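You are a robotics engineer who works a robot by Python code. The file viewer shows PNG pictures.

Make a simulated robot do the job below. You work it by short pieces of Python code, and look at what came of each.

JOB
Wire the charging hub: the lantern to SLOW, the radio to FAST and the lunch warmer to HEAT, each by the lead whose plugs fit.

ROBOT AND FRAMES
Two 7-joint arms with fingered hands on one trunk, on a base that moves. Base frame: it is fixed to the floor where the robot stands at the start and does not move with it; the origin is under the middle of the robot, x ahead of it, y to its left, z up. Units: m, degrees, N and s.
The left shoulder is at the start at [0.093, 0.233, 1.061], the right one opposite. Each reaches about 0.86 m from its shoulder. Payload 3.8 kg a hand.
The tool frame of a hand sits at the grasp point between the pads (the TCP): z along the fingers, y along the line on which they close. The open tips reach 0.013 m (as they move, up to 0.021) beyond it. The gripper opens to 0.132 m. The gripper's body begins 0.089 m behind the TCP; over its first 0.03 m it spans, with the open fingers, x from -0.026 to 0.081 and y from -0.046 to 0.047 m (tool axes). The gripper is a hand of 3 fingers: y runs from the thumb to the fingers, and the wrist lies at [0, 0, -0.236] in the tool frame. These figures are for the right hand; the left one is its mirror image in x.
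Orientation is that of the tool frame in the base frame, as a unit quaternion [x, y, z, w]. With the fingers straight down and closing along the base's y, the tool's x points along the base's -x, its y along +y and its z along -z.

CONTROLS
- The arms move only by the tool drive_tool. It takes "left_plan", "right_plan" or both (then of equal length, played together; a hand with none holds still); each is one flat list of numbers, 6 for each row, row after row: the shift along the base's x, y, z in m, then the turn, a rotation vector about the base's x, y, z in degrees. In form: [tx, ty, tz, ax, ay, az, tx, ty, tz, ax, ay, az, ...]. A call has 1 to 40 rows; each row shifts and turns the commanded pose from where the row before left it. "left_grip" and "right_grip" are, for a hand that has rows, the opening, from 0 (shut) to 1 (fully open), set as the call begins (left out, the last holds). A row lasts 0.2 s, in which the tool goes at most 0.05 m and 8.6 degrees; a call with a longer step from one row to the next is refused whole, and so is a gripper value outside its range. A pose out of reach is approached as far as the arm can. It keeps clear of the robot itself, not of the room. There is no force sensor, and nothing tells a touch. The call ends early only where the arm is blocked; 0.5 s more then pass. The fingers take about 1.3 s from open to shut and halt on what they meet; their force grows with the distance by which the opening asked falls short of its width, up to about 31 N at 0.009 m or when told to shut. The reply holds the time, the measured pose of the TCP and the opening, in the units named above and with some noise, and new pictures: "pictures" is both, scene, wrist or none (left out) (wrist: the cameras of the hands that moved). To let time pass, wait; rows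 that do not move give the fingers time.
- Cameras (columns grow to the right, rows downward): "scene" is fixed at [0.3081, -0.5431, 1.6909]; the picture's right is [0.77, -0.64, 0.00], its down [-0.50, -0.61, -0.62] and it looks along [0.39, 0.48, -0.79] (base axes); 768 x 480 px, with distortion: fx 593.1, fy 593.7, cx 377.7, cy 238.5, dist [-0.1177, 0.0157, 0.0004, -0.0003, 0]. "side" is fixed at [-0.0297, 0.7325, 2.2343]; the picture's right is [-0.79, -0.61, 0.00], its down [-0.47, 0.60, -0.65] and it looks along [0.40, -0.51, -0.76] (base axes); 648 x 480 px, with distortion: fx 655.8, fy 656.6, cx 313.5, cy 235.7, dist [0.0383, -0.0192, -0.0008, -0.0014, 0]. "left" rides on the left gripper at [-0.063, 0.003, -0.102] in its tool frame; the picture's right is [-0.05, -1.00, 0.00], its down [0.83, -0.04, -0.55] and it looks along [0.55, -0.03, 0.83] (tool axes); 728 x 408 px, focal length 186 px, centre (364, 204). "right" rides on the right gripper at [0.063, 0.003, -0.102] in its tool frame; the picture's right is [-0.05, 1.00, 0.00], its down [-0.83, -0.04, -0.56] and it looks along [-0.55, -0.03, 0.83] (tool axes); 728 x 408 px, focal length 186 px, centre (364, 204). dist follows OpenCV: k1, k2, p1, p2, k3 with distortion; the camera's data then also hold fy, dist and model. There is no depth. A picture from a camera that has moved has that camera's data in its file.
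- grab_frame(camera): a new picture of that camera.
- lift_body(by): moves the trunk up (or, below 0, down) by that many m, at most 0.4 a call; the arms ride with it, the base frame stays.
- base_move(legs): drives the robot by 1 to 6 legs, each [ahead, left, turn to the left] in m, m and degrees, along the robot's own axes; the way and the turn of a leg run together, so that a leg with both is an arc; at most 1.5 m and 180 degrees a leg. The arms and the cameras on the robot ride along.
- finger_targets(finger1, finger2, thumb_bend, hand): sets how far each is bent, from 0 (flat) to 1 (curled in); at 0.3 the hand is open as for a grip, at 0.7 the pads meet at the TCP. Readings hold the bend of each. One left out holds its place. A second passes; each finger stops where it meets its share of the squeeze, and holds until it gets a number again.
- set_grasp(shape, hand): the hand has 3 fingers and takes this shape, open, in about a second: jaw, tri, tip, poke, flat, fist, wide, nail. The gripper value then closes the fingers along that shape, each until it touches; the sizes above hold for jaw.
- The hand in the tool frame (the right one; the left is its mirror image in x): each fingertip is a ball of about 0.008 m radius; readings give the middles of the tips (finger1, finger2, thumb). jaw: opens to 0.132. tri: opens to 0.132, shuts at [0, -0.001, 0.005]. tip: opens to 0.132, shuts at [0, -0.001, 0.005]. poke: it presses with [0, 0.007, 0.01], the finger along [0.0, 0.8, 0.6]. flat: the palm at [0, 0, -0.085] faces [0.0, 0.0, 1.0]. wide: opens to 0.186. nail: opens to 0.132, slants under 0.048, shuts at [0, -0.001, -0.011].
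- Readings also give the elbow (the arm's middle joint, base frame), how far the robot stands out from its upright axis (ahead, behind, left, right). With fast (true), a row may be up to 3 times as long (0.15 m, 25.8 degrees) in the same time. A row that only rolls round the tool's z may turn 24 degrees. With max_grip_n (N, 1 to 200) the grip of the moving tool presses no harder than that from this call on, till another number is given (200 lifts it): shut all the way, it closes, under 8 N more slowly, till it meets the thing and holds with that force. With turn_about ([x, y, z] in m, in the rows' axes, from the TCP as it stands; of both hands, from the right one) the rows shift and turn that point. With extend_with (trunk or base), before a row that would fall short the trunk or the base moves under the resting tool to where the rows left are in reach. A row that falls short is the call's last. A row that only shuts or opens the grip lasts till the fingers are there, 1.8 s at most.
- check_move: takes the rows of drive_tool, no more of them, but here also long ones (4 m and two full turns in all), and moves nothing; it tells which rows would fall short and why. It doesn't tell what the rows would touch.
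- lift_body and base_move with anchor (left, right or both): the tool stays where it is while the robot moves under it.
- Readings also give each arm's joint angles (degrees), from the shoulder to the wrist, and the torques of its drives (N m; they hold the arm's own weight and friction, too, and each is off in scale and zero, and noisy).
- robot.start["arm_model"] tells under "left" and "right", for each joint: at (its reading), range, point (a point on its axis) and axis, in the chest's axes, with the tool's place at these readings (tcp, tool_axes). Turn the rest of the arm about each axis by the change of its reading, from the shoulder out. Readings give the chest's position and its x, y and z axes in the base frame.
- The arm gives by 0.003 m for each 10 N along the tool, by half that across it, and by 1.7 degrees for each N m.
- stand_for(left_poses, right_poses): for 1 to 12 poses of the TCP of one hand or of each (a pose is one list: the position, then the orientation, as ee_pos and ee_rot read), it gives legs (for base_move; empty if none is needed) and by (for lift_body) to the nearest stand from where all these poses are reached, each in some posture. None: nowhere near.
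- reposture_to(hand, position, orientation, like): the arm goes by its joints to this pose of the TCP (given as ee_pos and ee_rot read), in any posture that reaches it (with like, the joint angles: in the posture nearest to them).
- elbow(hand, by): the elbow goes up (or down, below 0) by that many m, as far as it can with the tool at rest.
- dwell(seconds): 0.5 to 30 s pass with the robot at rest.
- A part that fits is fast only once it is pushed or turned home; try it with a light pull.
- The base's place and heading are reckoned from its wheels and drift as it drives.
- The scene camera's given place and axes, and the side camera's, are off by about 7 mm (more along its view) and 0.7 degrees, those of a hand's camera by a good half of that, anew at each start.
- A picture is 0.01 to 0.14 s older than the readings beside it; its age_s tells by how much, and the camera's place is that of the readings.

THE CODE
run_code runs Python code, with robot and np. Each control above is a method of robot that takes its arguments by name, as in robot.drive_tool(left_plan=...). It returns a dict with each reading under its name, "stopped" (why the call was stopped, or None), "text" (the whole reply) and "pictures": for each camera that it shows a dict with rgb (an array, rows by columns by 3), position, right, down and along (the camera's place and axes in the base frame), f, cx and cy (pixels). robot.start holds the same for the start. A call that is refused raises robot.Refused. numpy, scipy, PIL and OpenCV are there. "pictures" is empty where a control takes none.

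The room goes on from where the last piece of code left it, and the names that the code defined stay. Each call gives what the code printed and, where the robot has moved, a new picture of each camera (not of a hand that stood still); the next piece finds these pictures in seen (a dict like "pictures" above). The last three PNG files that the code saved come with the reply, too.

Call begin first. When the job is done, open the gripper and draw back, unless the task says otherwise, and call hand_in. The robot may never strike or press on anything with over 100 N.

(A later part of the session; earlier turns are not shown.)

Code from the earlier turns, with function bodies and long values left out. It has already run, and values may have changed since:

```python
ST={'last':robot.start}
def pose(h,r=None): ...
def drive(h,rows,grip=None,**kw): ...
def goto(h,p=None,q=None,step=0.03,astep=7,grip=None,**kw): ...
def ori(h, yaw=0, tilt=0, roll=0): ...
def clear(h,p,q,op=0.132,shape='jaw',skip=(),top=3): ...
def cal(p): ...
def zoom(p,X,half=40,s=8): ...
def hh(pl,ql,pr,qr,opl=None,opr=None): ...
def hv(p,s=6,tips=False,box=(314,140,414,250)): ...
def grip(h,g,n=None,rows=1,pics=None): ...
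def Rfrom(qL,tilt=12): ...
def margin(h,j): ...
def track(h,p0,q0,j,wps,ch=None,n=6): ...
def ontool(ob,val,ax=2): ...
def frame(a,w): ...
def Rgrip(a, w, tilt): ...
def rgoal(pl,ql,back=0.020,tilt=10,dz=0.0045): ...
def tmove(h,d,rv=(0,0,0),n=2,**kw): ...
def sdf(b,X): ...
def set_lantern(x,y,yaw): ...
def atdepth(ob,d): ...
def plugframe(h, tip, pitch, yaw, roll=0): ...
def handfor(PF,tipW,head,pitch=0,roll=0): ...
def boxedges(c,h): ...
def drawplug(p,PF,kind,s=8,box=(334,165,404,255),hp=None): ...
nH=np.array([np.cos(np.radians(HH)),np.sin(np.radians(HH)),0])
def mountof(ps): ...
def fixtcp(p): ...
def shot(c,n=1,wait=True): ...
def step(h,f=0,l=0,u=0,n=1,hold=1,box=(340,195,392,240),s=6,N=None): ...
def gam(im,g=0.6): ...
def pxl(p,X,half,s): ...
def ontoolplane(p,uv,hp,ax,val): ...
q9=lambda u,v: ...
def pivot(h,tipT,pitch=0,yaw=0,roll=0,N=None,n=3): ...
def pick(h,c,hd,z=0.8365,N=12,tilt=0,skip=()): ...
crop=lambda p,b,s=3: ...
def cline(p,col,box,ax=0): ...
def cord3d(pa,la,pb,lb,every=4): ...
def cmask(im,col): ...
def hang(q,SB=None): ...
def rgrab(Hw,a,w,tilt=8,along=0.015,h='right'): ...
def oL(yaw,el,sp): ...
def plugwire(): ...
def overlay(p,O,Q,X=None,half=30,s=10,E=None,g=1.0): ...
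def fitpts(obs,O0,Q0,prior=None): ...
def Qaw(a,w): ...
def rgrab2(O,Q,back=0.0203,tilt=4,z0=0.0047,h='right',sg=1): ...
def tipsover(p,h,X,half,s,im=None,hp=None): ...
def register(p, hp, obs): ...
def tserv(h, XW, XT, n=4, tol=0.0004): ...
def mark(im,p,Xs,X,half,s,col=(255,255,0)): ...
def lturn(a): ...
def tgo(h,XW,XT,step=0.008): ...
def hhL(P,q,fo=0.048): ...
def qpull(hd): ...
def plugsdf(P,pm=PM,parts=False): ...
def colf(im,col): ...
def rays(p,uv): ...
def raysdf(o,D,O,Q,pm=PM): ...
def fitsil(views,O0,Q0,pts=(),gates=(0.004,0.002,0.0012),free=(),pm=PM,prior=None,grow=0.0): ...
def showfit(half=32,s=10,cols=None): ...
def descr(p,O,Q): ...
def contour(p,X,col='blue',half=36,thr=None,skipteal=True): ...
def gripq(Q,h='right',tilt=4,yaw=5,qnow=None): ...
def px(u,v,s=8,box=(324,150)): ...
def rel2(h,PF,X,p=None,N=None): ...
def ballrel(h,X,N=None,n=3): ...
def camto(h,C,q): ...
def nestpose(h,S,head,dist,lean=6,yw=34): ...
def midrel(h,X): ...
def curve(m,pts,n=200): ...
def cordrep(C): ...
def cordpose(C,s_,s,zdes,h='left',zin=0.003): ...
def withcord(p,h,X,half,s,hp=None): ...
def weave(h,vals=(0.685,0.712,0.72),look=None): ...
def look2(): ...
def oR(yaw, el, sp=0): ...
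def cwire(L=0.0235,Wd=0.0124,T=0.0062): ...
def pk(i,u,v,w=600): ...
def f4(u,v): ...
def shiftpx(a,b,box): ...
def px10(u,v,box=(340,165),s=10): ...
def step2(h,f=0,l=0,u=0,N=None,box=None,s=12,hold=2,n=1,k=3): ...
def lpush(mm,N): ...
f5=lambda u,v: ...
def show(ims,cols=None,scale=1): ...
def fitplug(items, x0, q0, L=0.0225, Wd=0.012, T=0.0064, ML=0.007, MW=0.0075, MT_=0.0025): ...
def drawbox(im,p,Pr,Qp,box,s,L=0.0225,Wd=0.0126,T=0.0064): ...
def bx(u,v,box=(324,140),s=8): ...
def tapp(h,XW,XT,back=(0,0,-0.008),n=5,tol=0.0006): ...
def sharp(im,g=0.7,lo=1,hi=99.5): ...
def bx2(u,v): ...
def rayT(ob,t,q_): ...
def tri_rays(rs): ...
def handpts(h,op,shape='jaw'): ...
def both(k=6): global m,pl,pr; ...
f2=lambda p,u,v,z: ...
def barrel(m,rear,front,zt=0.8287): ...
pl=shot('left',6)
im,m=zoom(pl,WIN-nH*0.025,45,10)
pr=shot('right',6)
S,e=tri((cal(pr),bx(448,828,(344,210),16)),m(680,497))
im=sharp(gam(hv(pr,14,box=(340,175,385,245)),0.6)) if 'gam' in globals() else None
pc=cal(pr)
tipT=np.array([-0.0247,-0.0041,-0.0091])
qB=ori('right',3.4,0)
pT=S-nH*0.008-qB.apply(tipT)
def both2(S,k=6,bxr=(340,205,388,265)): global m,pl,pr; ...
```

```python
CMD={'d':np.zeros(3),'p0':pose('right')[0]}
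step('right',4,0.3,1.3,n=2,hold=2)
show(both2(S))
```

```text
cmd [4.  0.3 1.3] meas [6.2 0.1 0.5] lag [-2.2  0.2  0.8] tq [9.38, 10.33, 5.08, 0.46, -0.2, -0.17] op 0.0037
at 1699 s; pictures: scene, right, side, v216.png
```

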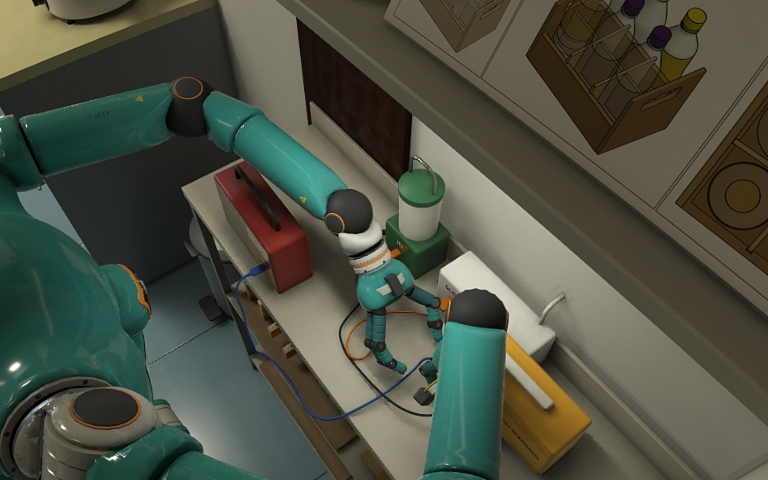

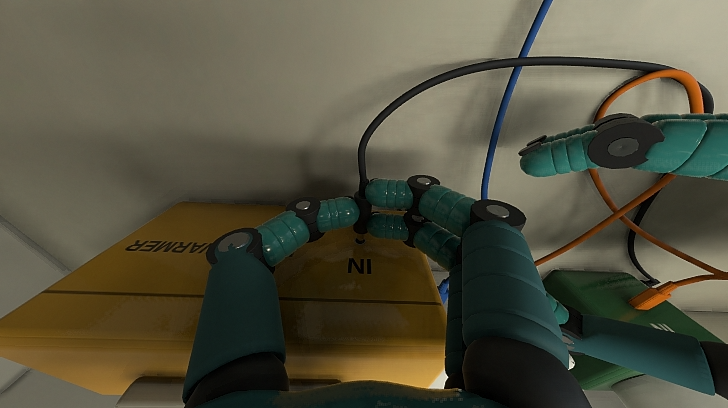

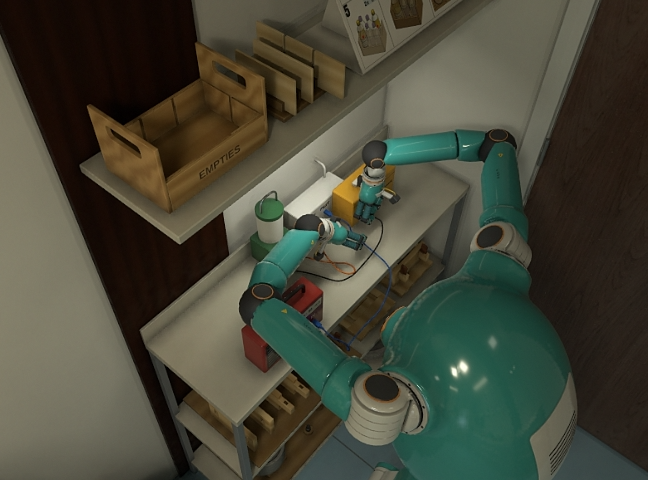

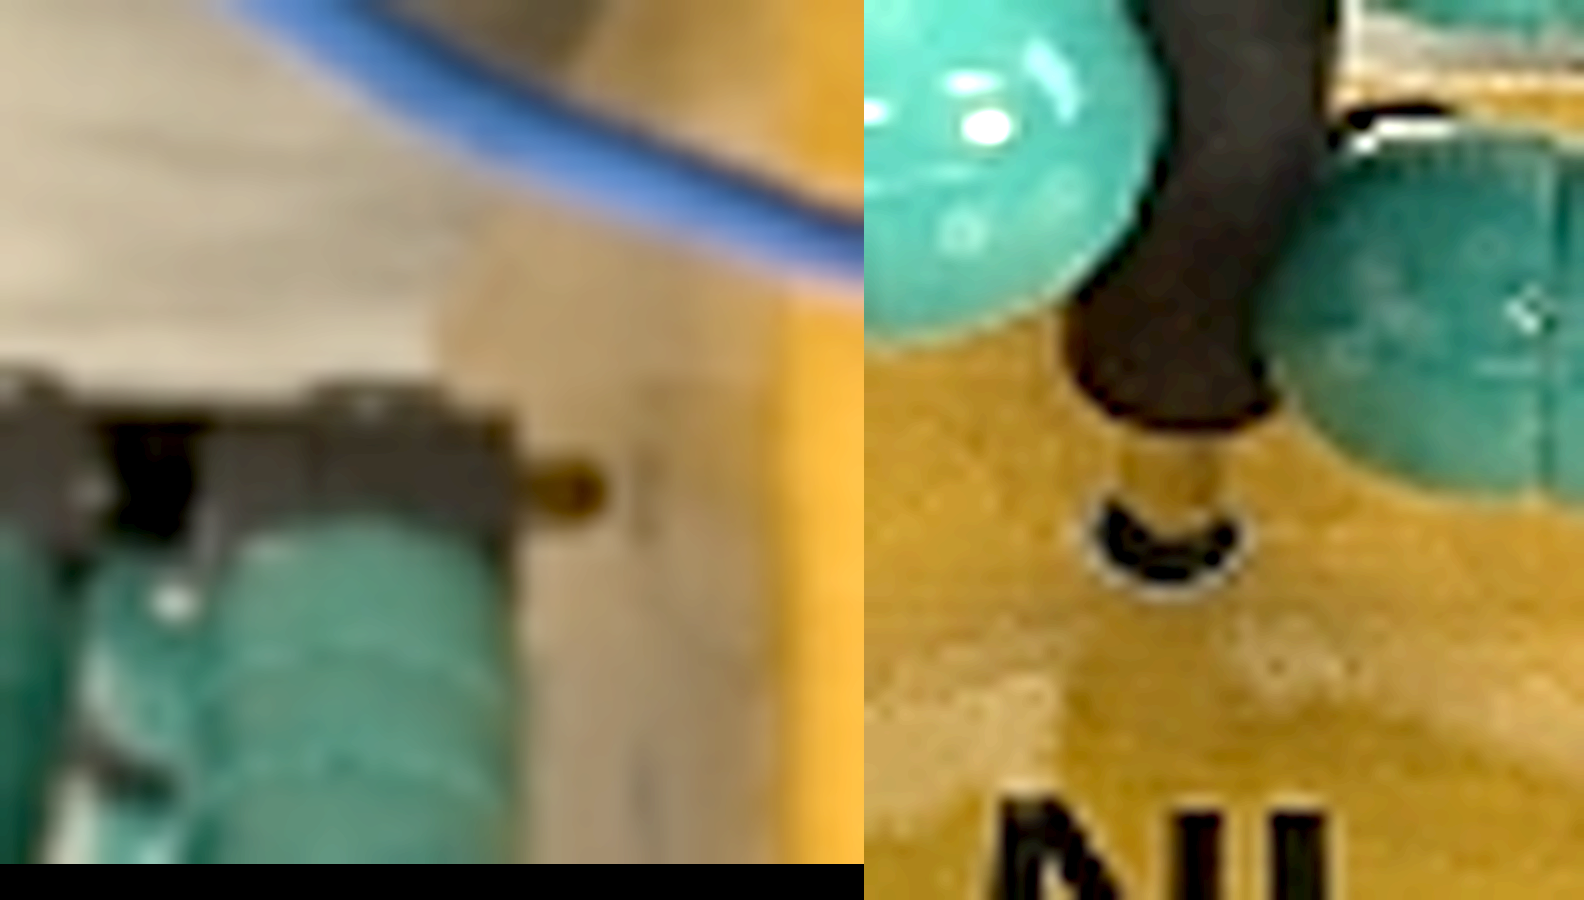

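```python
step('right',1.5,0,0,n=1,hold=1); step('right',1.5,0,0,n=1,hold=2)
show(both2(S))
```

```text
cmd [5.5 0.3 1.3] meas [ 8.  -0.4  2.5] lag [-2.5  0.7 -1.2] tq [9.09, 10.22, 5.14, 0.01, -0.08, -0.18] op 0.0037
cmd [7.  0.3 1.3] meas [ 8.1 -0.   0.7] lag [-1.1  0.3  0.6] tq [9.45, 11.33, 5.11, 0.02, -0.49, 0.03] op 0.0037
at 1701 s; pictures: scene, right, side, v217.png
```

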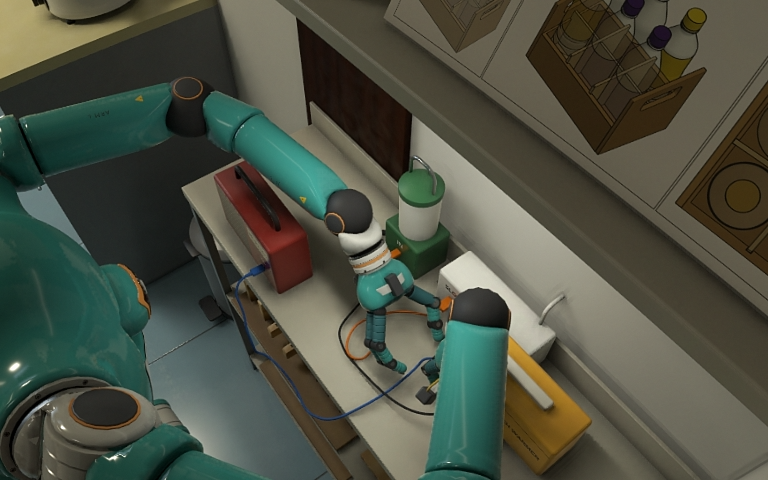

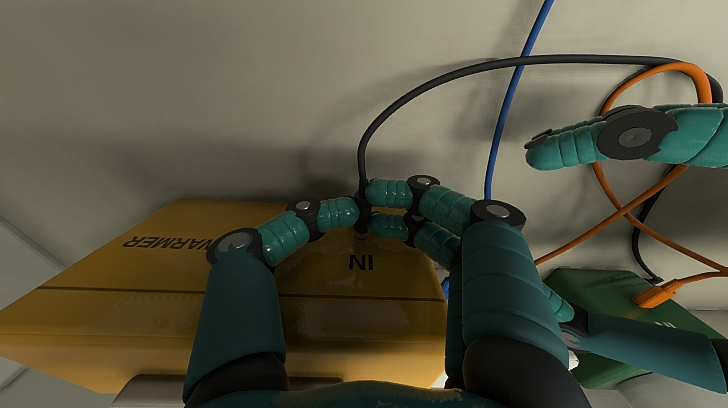

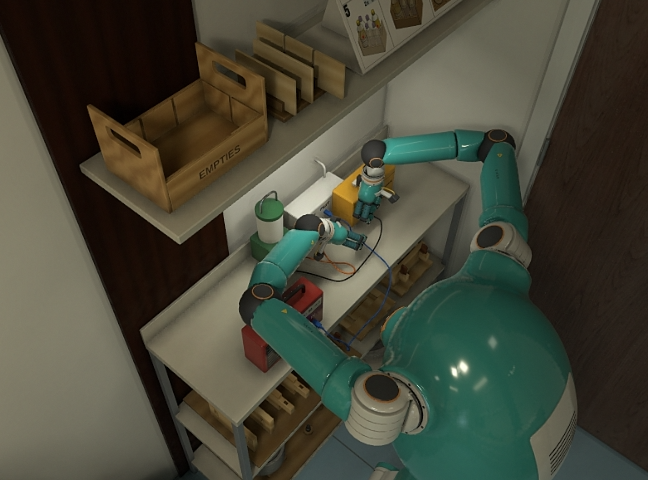

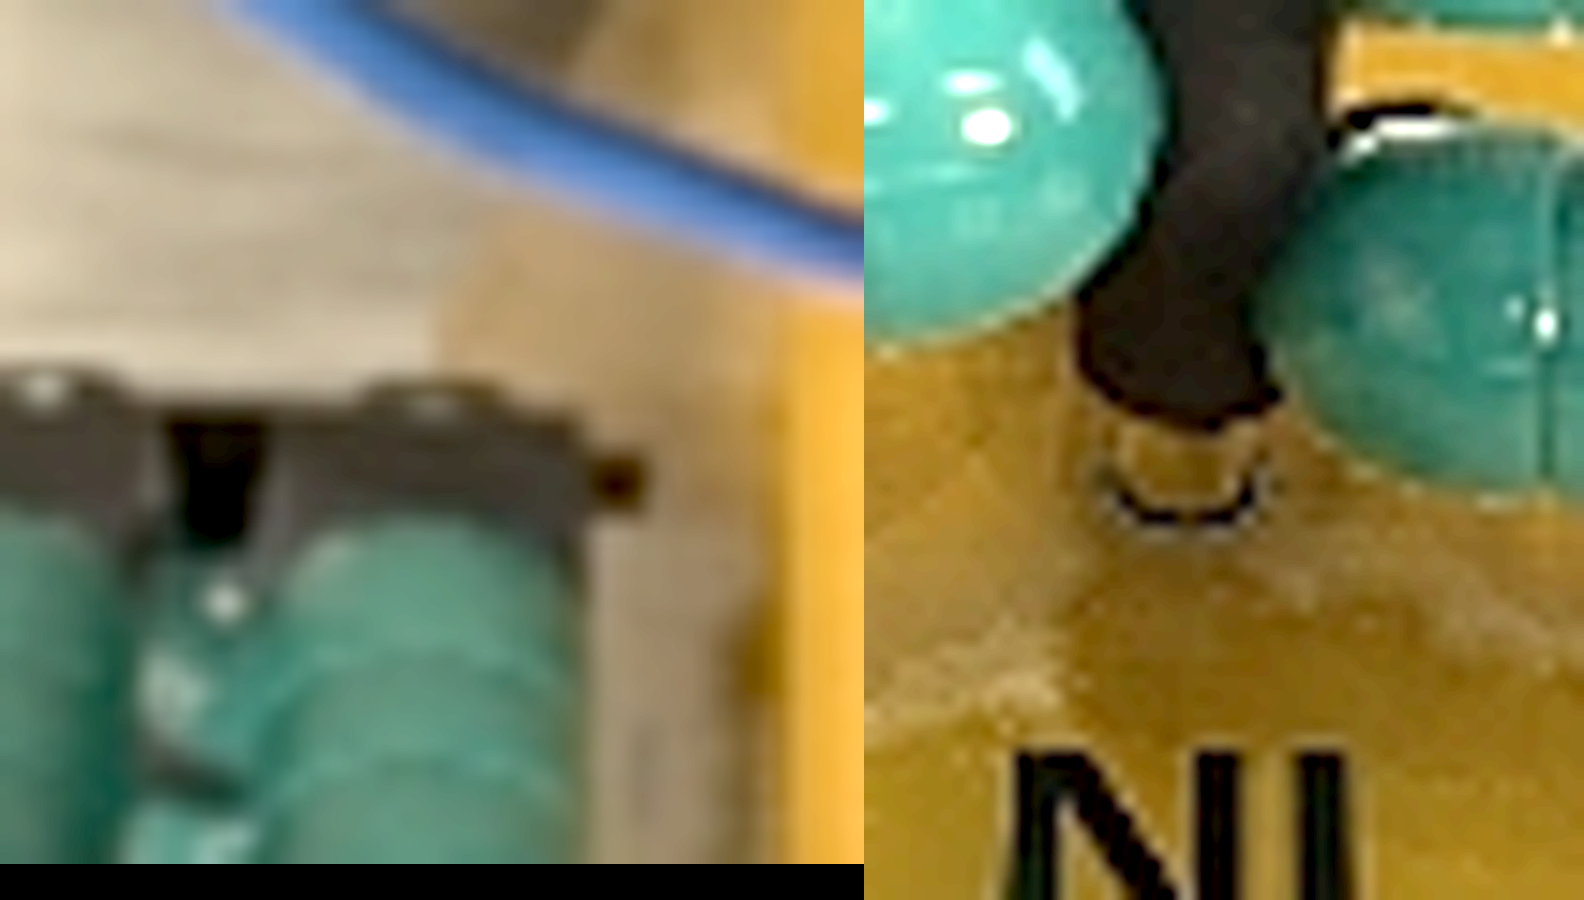

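```python
step('right',1.5,0.5,0,n=1,hold=1); step('right',1.5,0,0,n=1,hold=2)
show(both2(S))
```

```text
cmd [8.5 0.8 1.3] meas [8.3 0.5 0.7] lag [0.2 0.3 0.6] tq [10.1, 10.16, 5.24, -0.53, -0.36, 0.08] op 0.0037
cmd [10.   0.8  1.3] meas [9.2 0.8 0.6] lag [ 0.8 -0.   0.7] tq [9.6, 10.32, 5.45, -0.04, -0.49, 0.22] op 0.0037
at 1704 s; pictures: scene, side, v218.png
```

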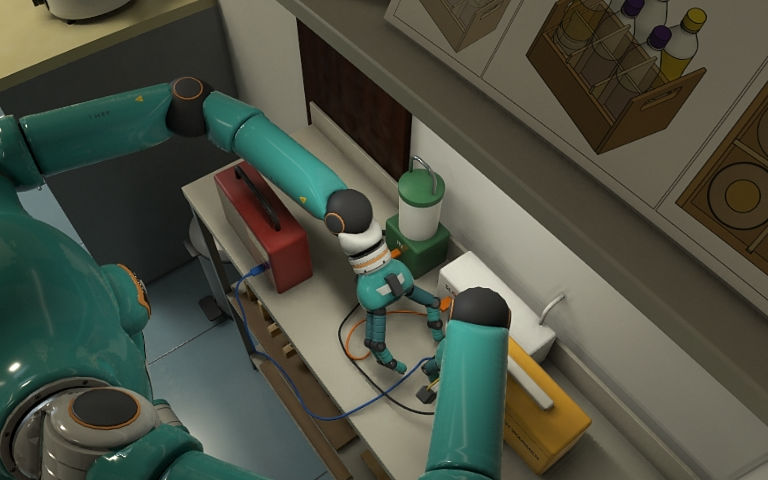

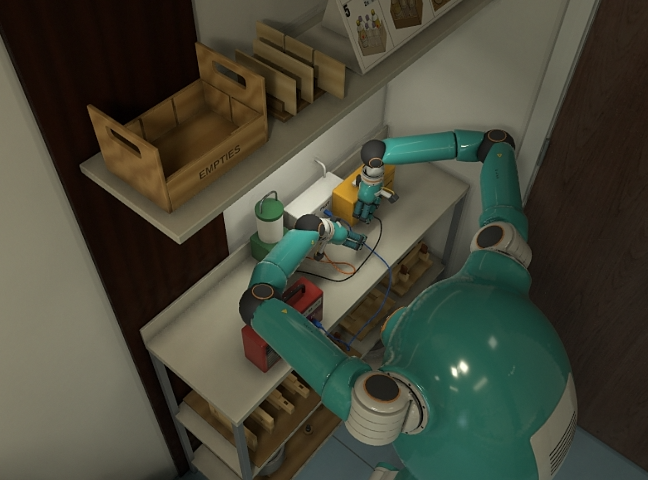

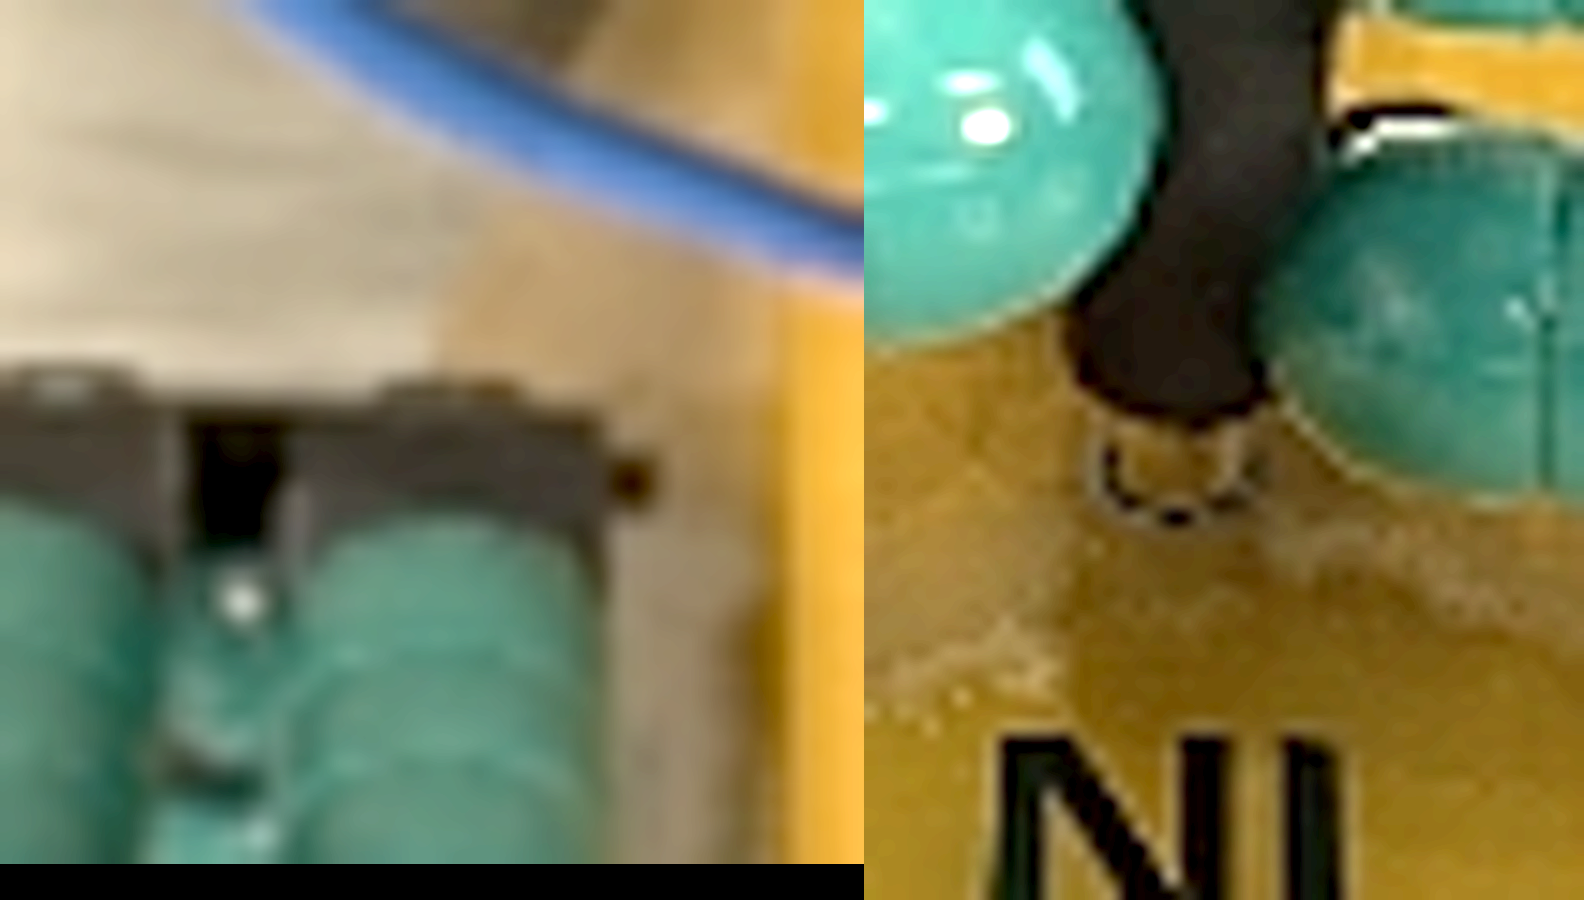

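```python
step('right',1.5,0,0,n=1,hold=1); step('right',1.5,0,0,n=1,hold=2)
show(both2(S))
```

```text
cmd [11.5  0.8  1.3] meas [11.4  1.  -0.1] lag [ 0.1 -0.2  1.4] tq [10.52, 10.67, 5.99, -0.51, -0.82, 0.47] op 0.0037
cmd [13.   0.8  1.3] meas [10.9  1.9 -0.3] lag [ 2.1 -1.1  1.6] tq [10.59, 10.5, 5.82, -0.66, -0.98, 0.58] op 0.0037
at 1706 s; pictures: scene, side, v219.png
```

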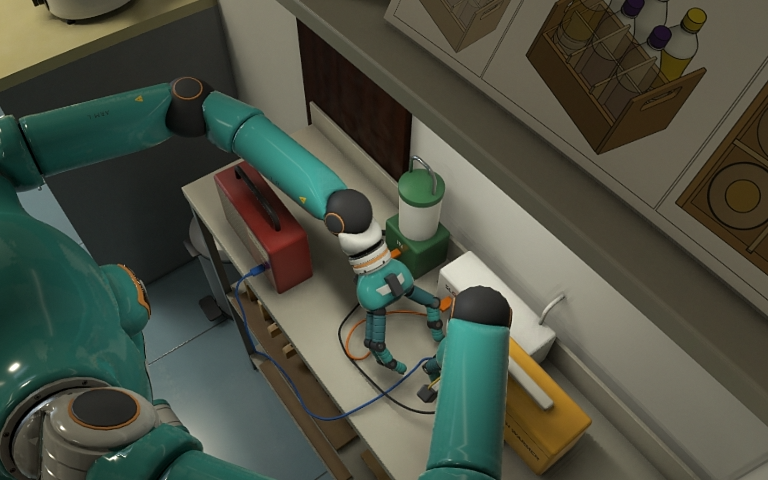

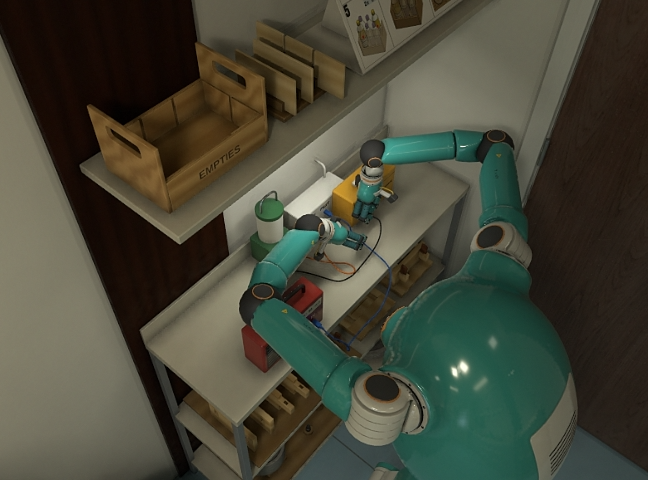

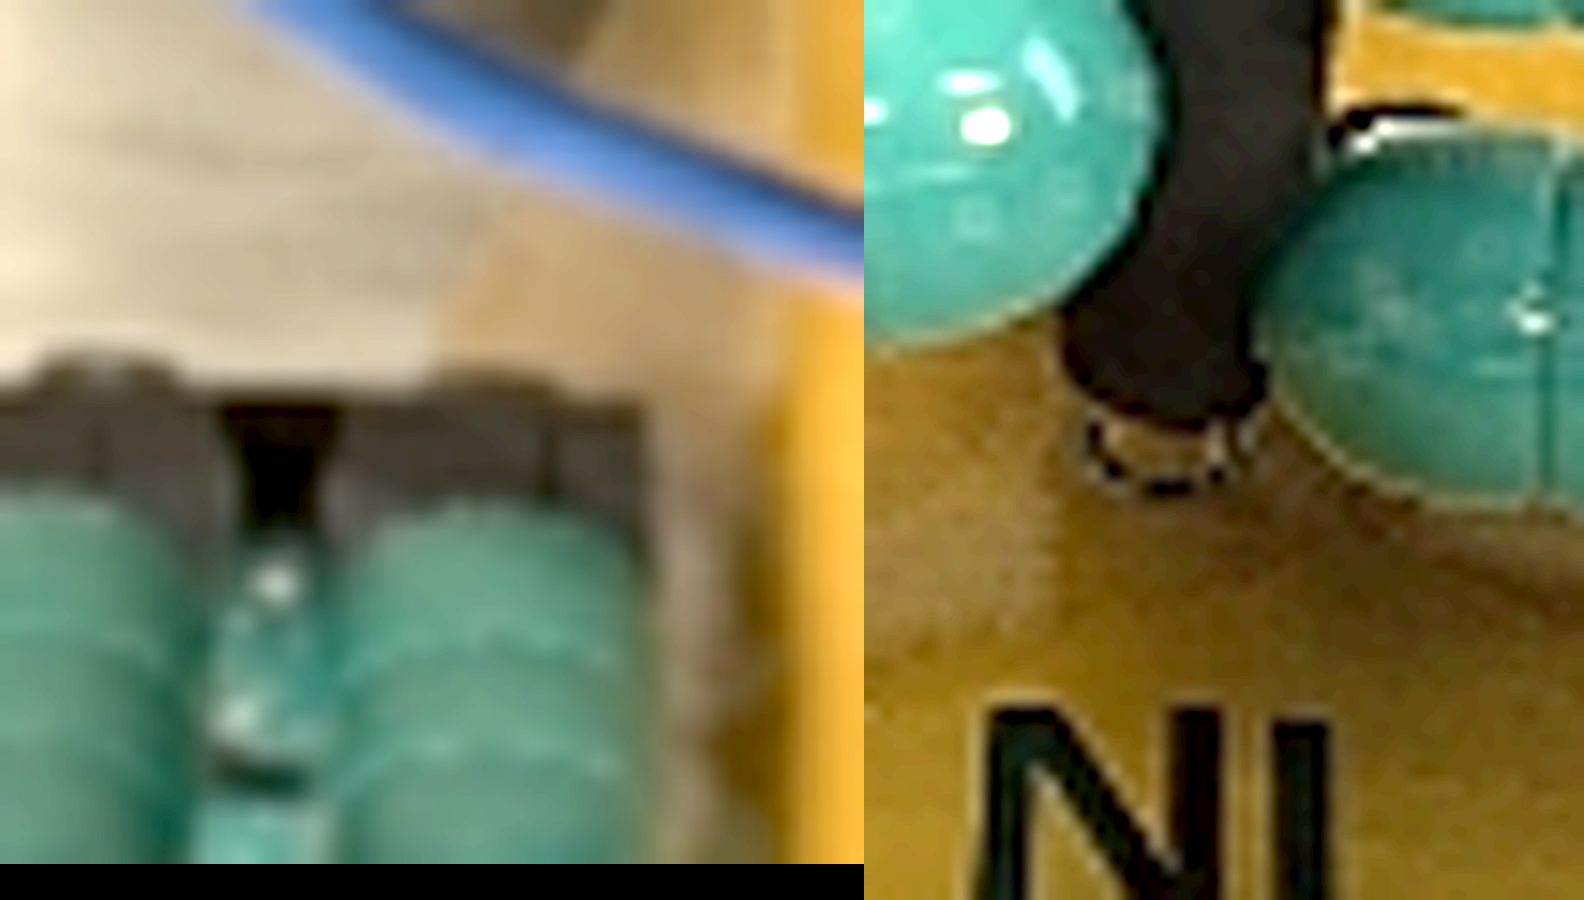

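```python
step('right',1.5,-0.3,0.4,n=1,hold=1); step('right',1.5,0,0,n=1,hold=2)
show(both2(S))
```

```text
cmd [14.5  0.5  1.7] meas [11.3  1.9  0.1] lag [ 3.2 -1.4  1.6] tq [11.19, 10.04, 6.25, -0.73, -1.01, 0.68] op 0.0037
cmd [16.   0.5  1.7] meas [13.6  0.7  0.6] lag [ 2.4 -0.2  1.1] tq [11.23, 10.85, 6.22, -1.15, -1.6, 0.87] op 0.0037
at 1708 s; pictures: scene, side, v220.png
```

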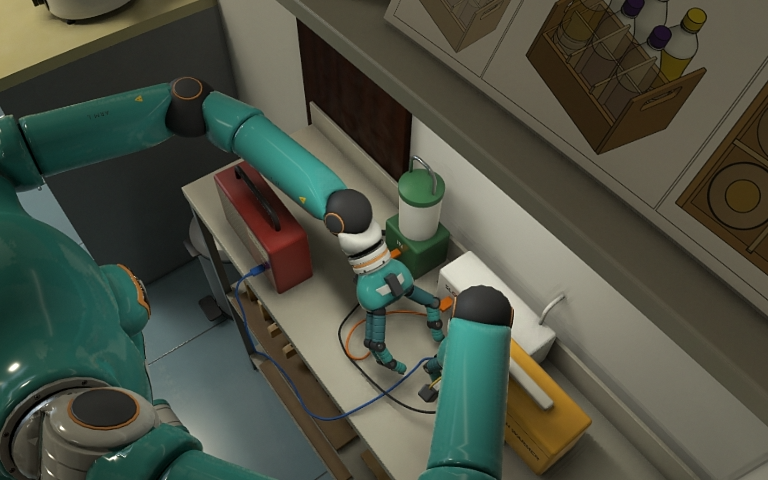

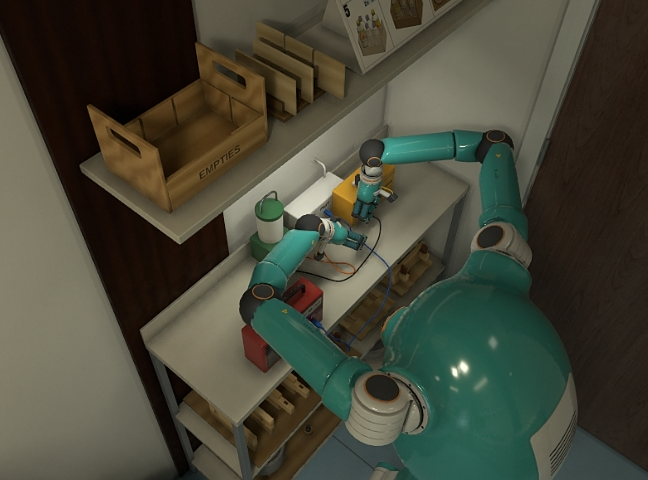

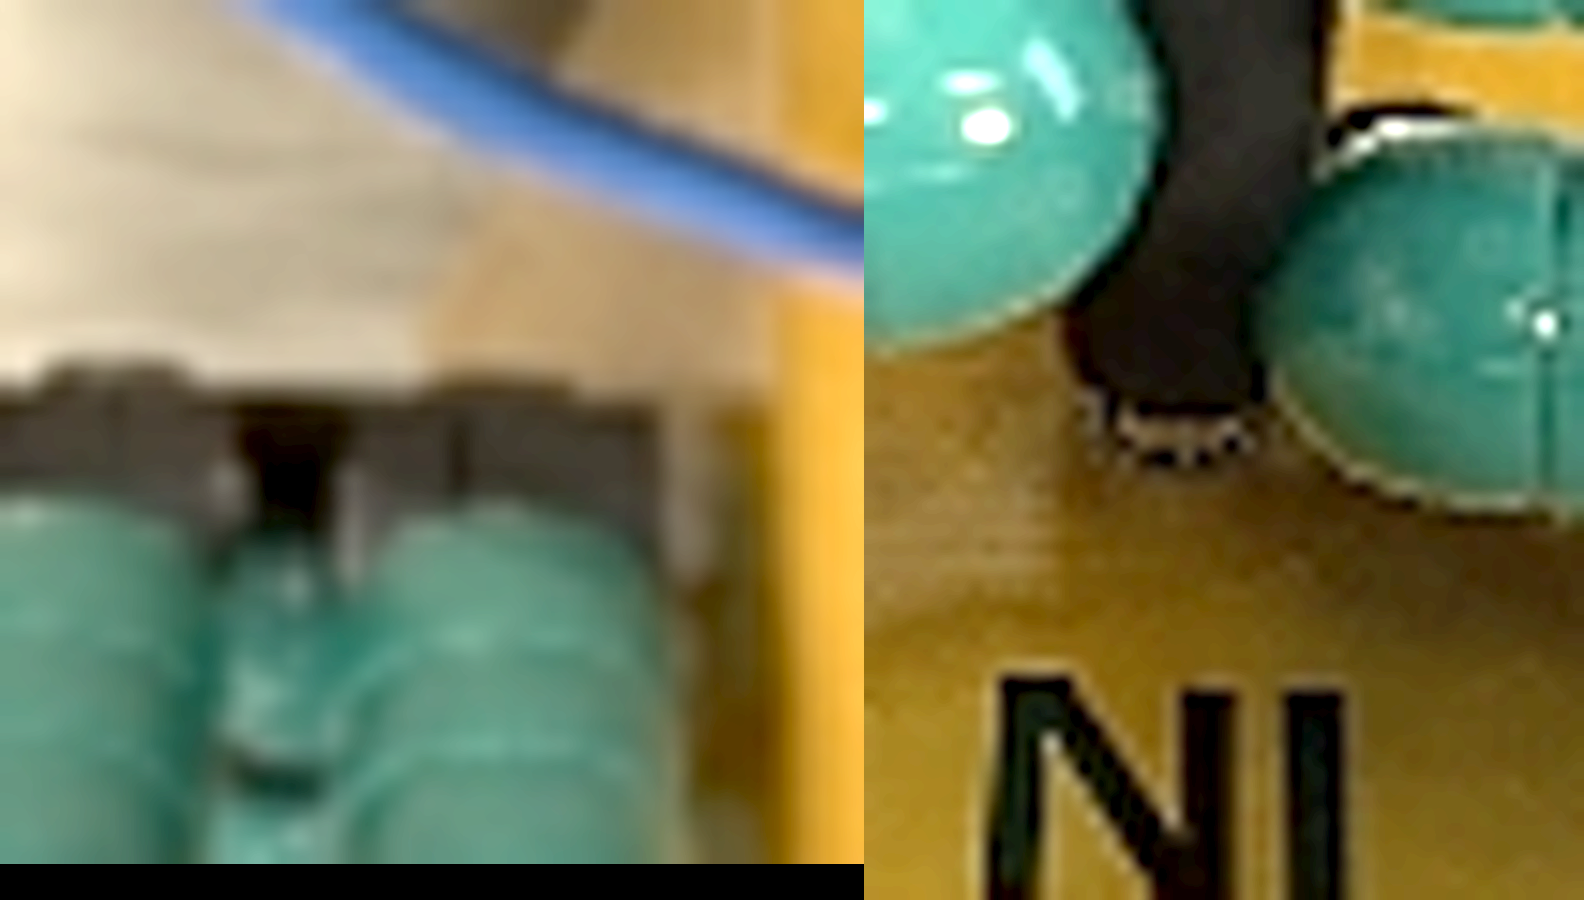

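```python
step('right',1.0,0,0.7,n=1,hold=1); step('right',0.5,0.7,-0.7,n=1,hold=1); step('right',0,-0.7,0,n=1,hold=2)
show(both2(S))
```

```text
cmd [17.   0.5  2.4] meas [14.3 -0.7  1.8] lag [2.7 1.2 0.6] tq [11.14, 10.92, 6.54, -1.09, -1.44, 0.84] op 0.0037
cmd [17.5  1.2  1.7] meas [14.5 -0.5  1.3] lag [3.  1.7 0.4] tq [11.38, 10.21, 6.58, -1.34, -1.65, 1.16] op 0.0037
cmd [17.5  0.5  1.7] meas [14.9  0.5  0.9] lag [2.6 0.  0.8] tq [11.46, 9.83, 6.6, -1.45, -1.64, 1.23] op 0.0037
at 1711 s; pictures: scene, side, v221.png
```

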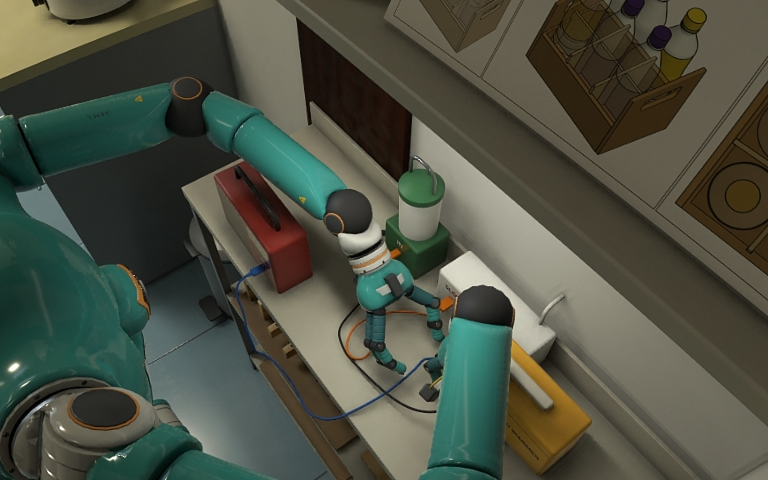

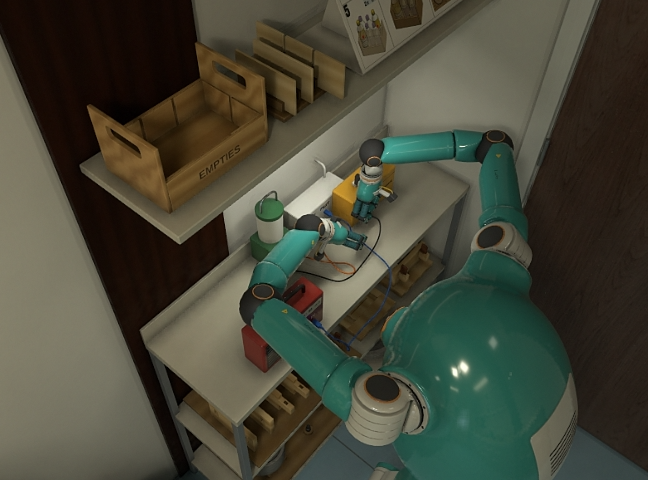

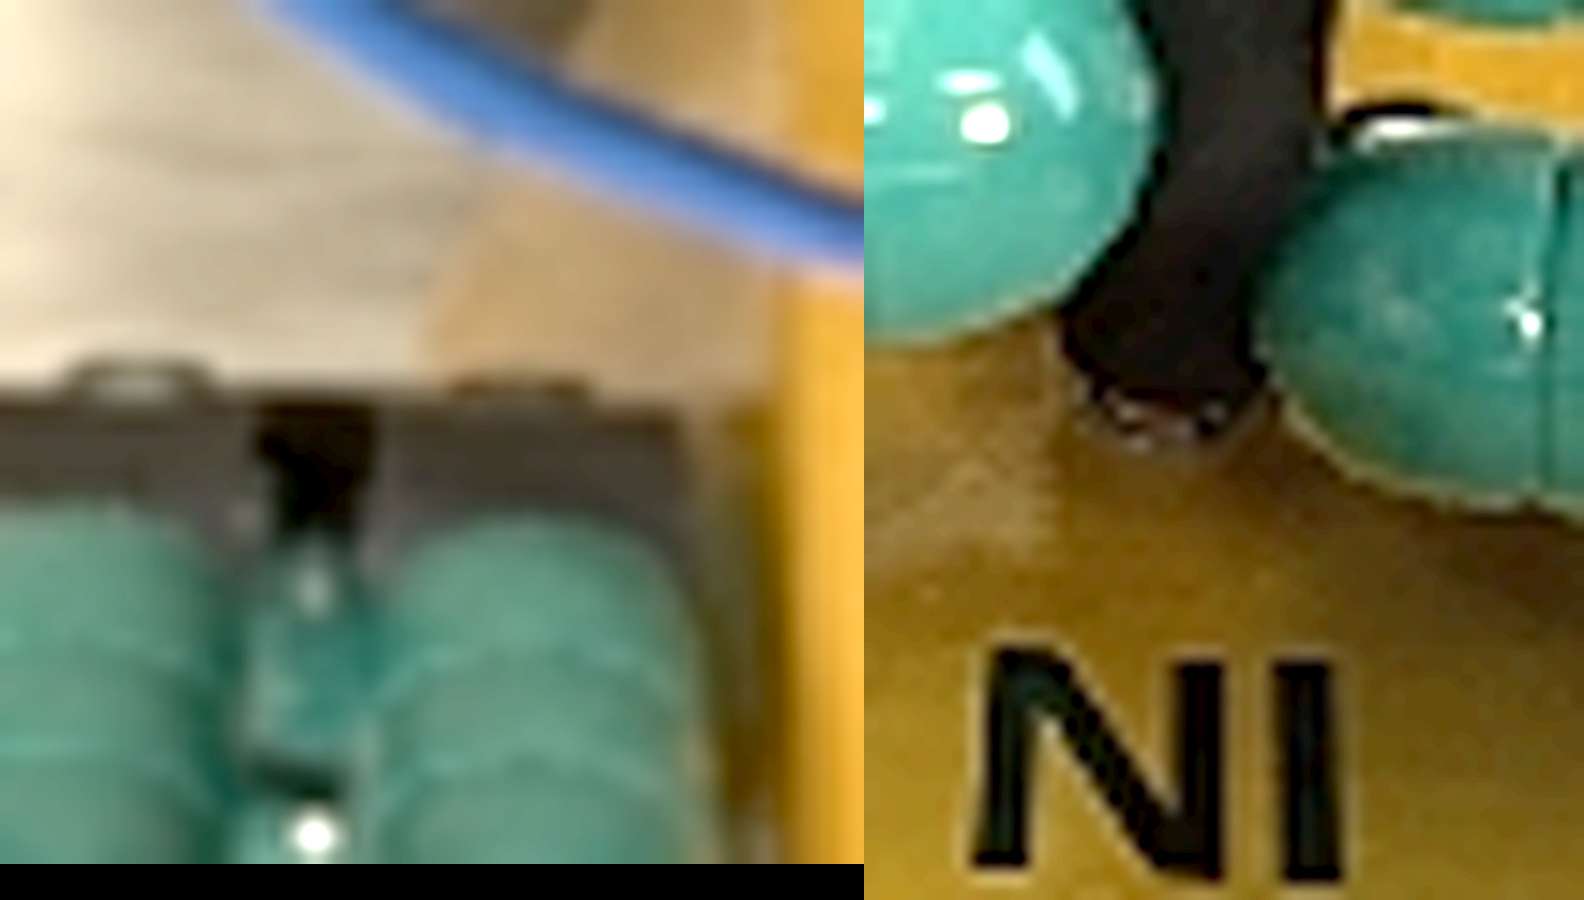

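```python
step('right',-2,0,0,n=1,hold=1); step('right',-1.5,0,0,n=1,hold=2)
a=both2(S,bxr=(340,185,388,250))
grip('right',0.065,5)
b=both2(S,bxr=(340,185,388,250))
show([a[1],b[1]])
```

```text
cmd [15.5  0.5  1.7] meas [14.9  0.7  0.6] lag [ 0.6 -0.2  1.1] tq [10.87, 9.98, 6.14, -1.31, -1.15, 0.93] op 0.0036
cmd [14.   0.5  1.7] meas [14.6  1.   0.5] lag [-0.6 -0.5  1.2] tq [10.0, 9.02, 5.61, -0.3, -0.31, 0.35] op 0.0033
grip 0.009 [[0.0122, 0.0127, -0.0108], [-0.012, 0.0131, -0.0112], [-0.0012, -0.0142, -0.0115]] [0.72, 0.72, 0.57]
at 1716 s; pictures: scene, right, side, v222.png
```

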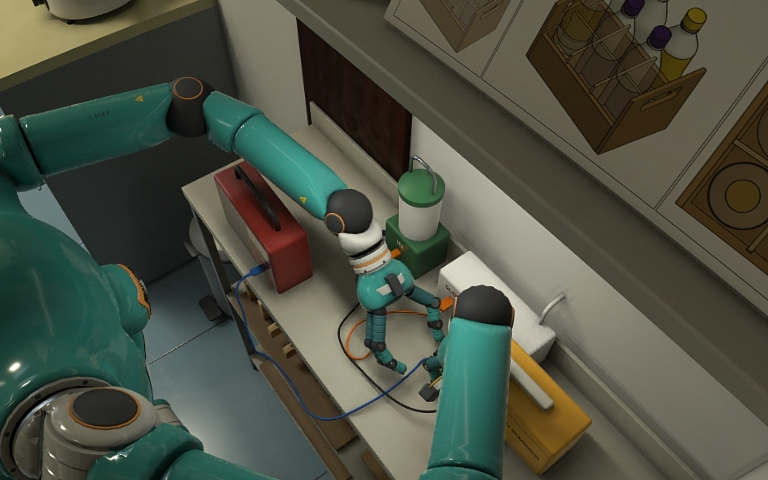

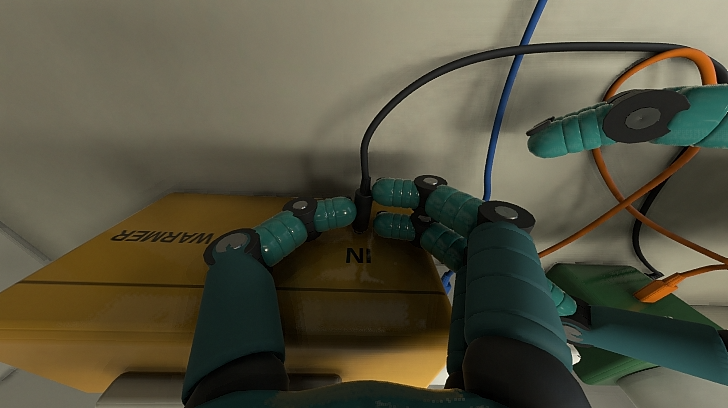

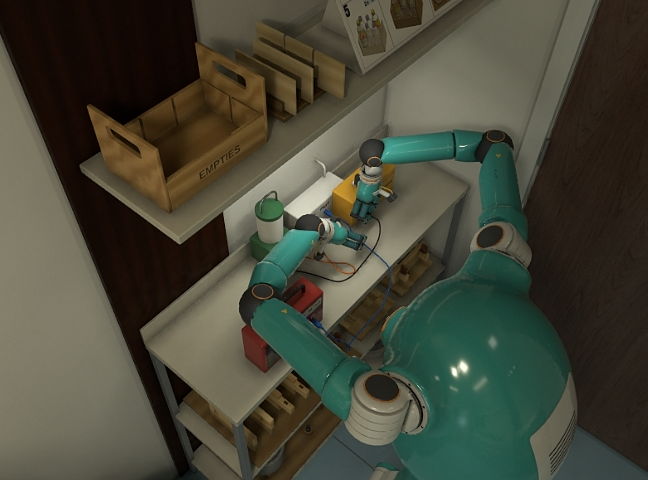

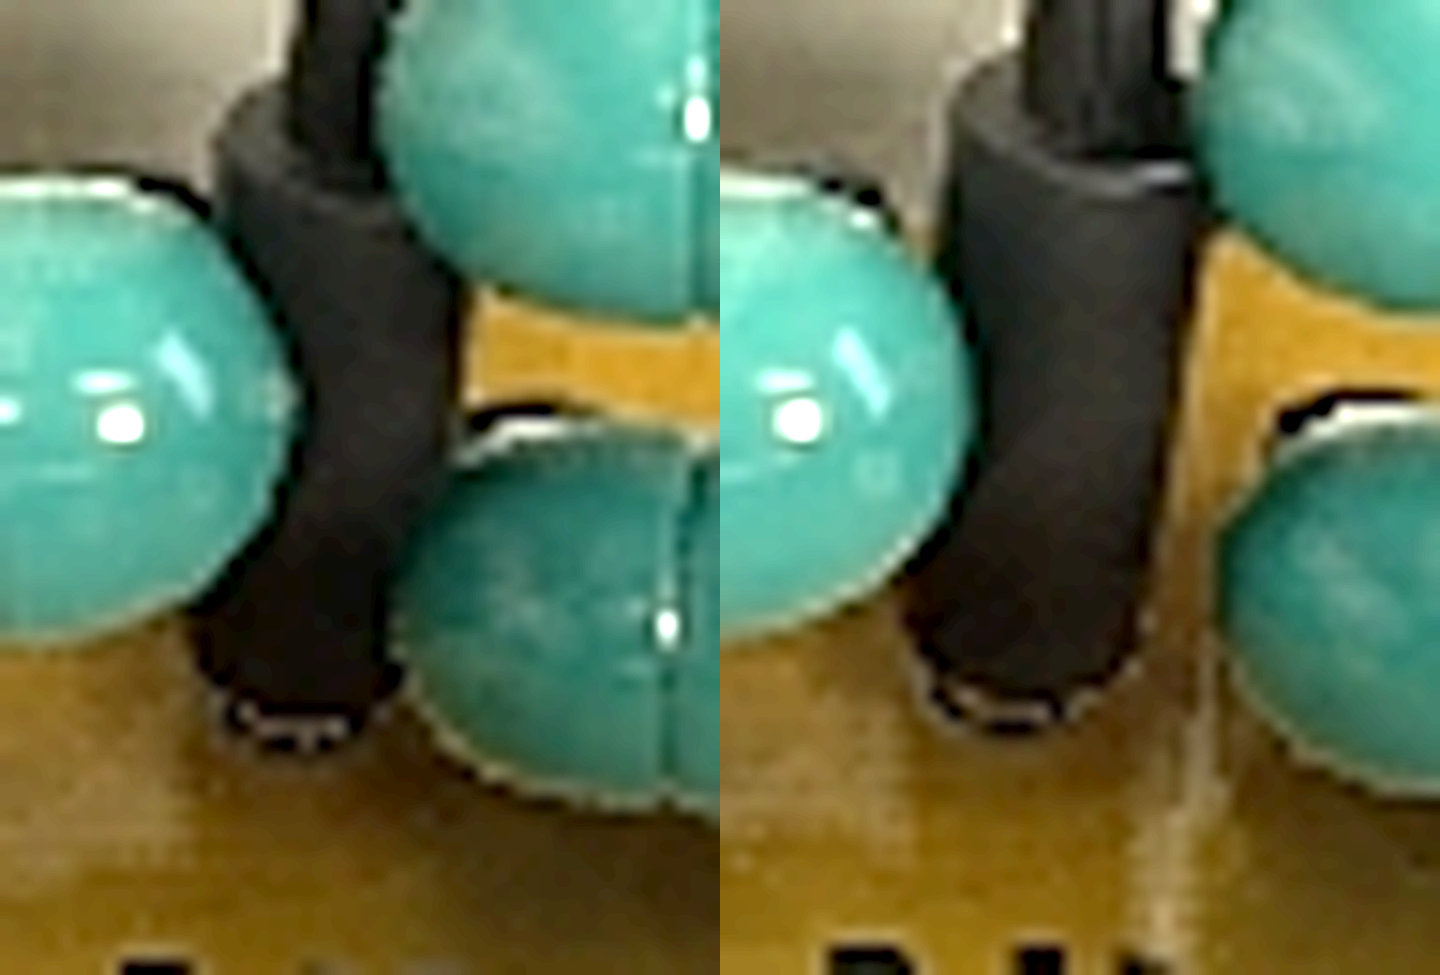

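```python
step('right',-10,0,0,n=3,hold=1); step('right',3.5,0,0,n=2,hold=2)
a=both2(S,bxr=(340,185,388,250))
show(a)
```

```text
cmd [4.  0.5 1.7] meas [5.4 2.3 2.3] lag [-1.4 -1.8 -0.6] tq [8.53, 10.27, 4.82, 0.41, 0.13, -0.12] op 0.0089
cmd [7.5 0.5 1.7] meas [9.  1.8 2.2] lag [-1.5 -1.3 -0.5] tq [8.51, 11.32, 5.07, 0.62, -0.05, -0.04] op 0.0091
at 1719 s; pictures: scene, right, side, v223.png
```

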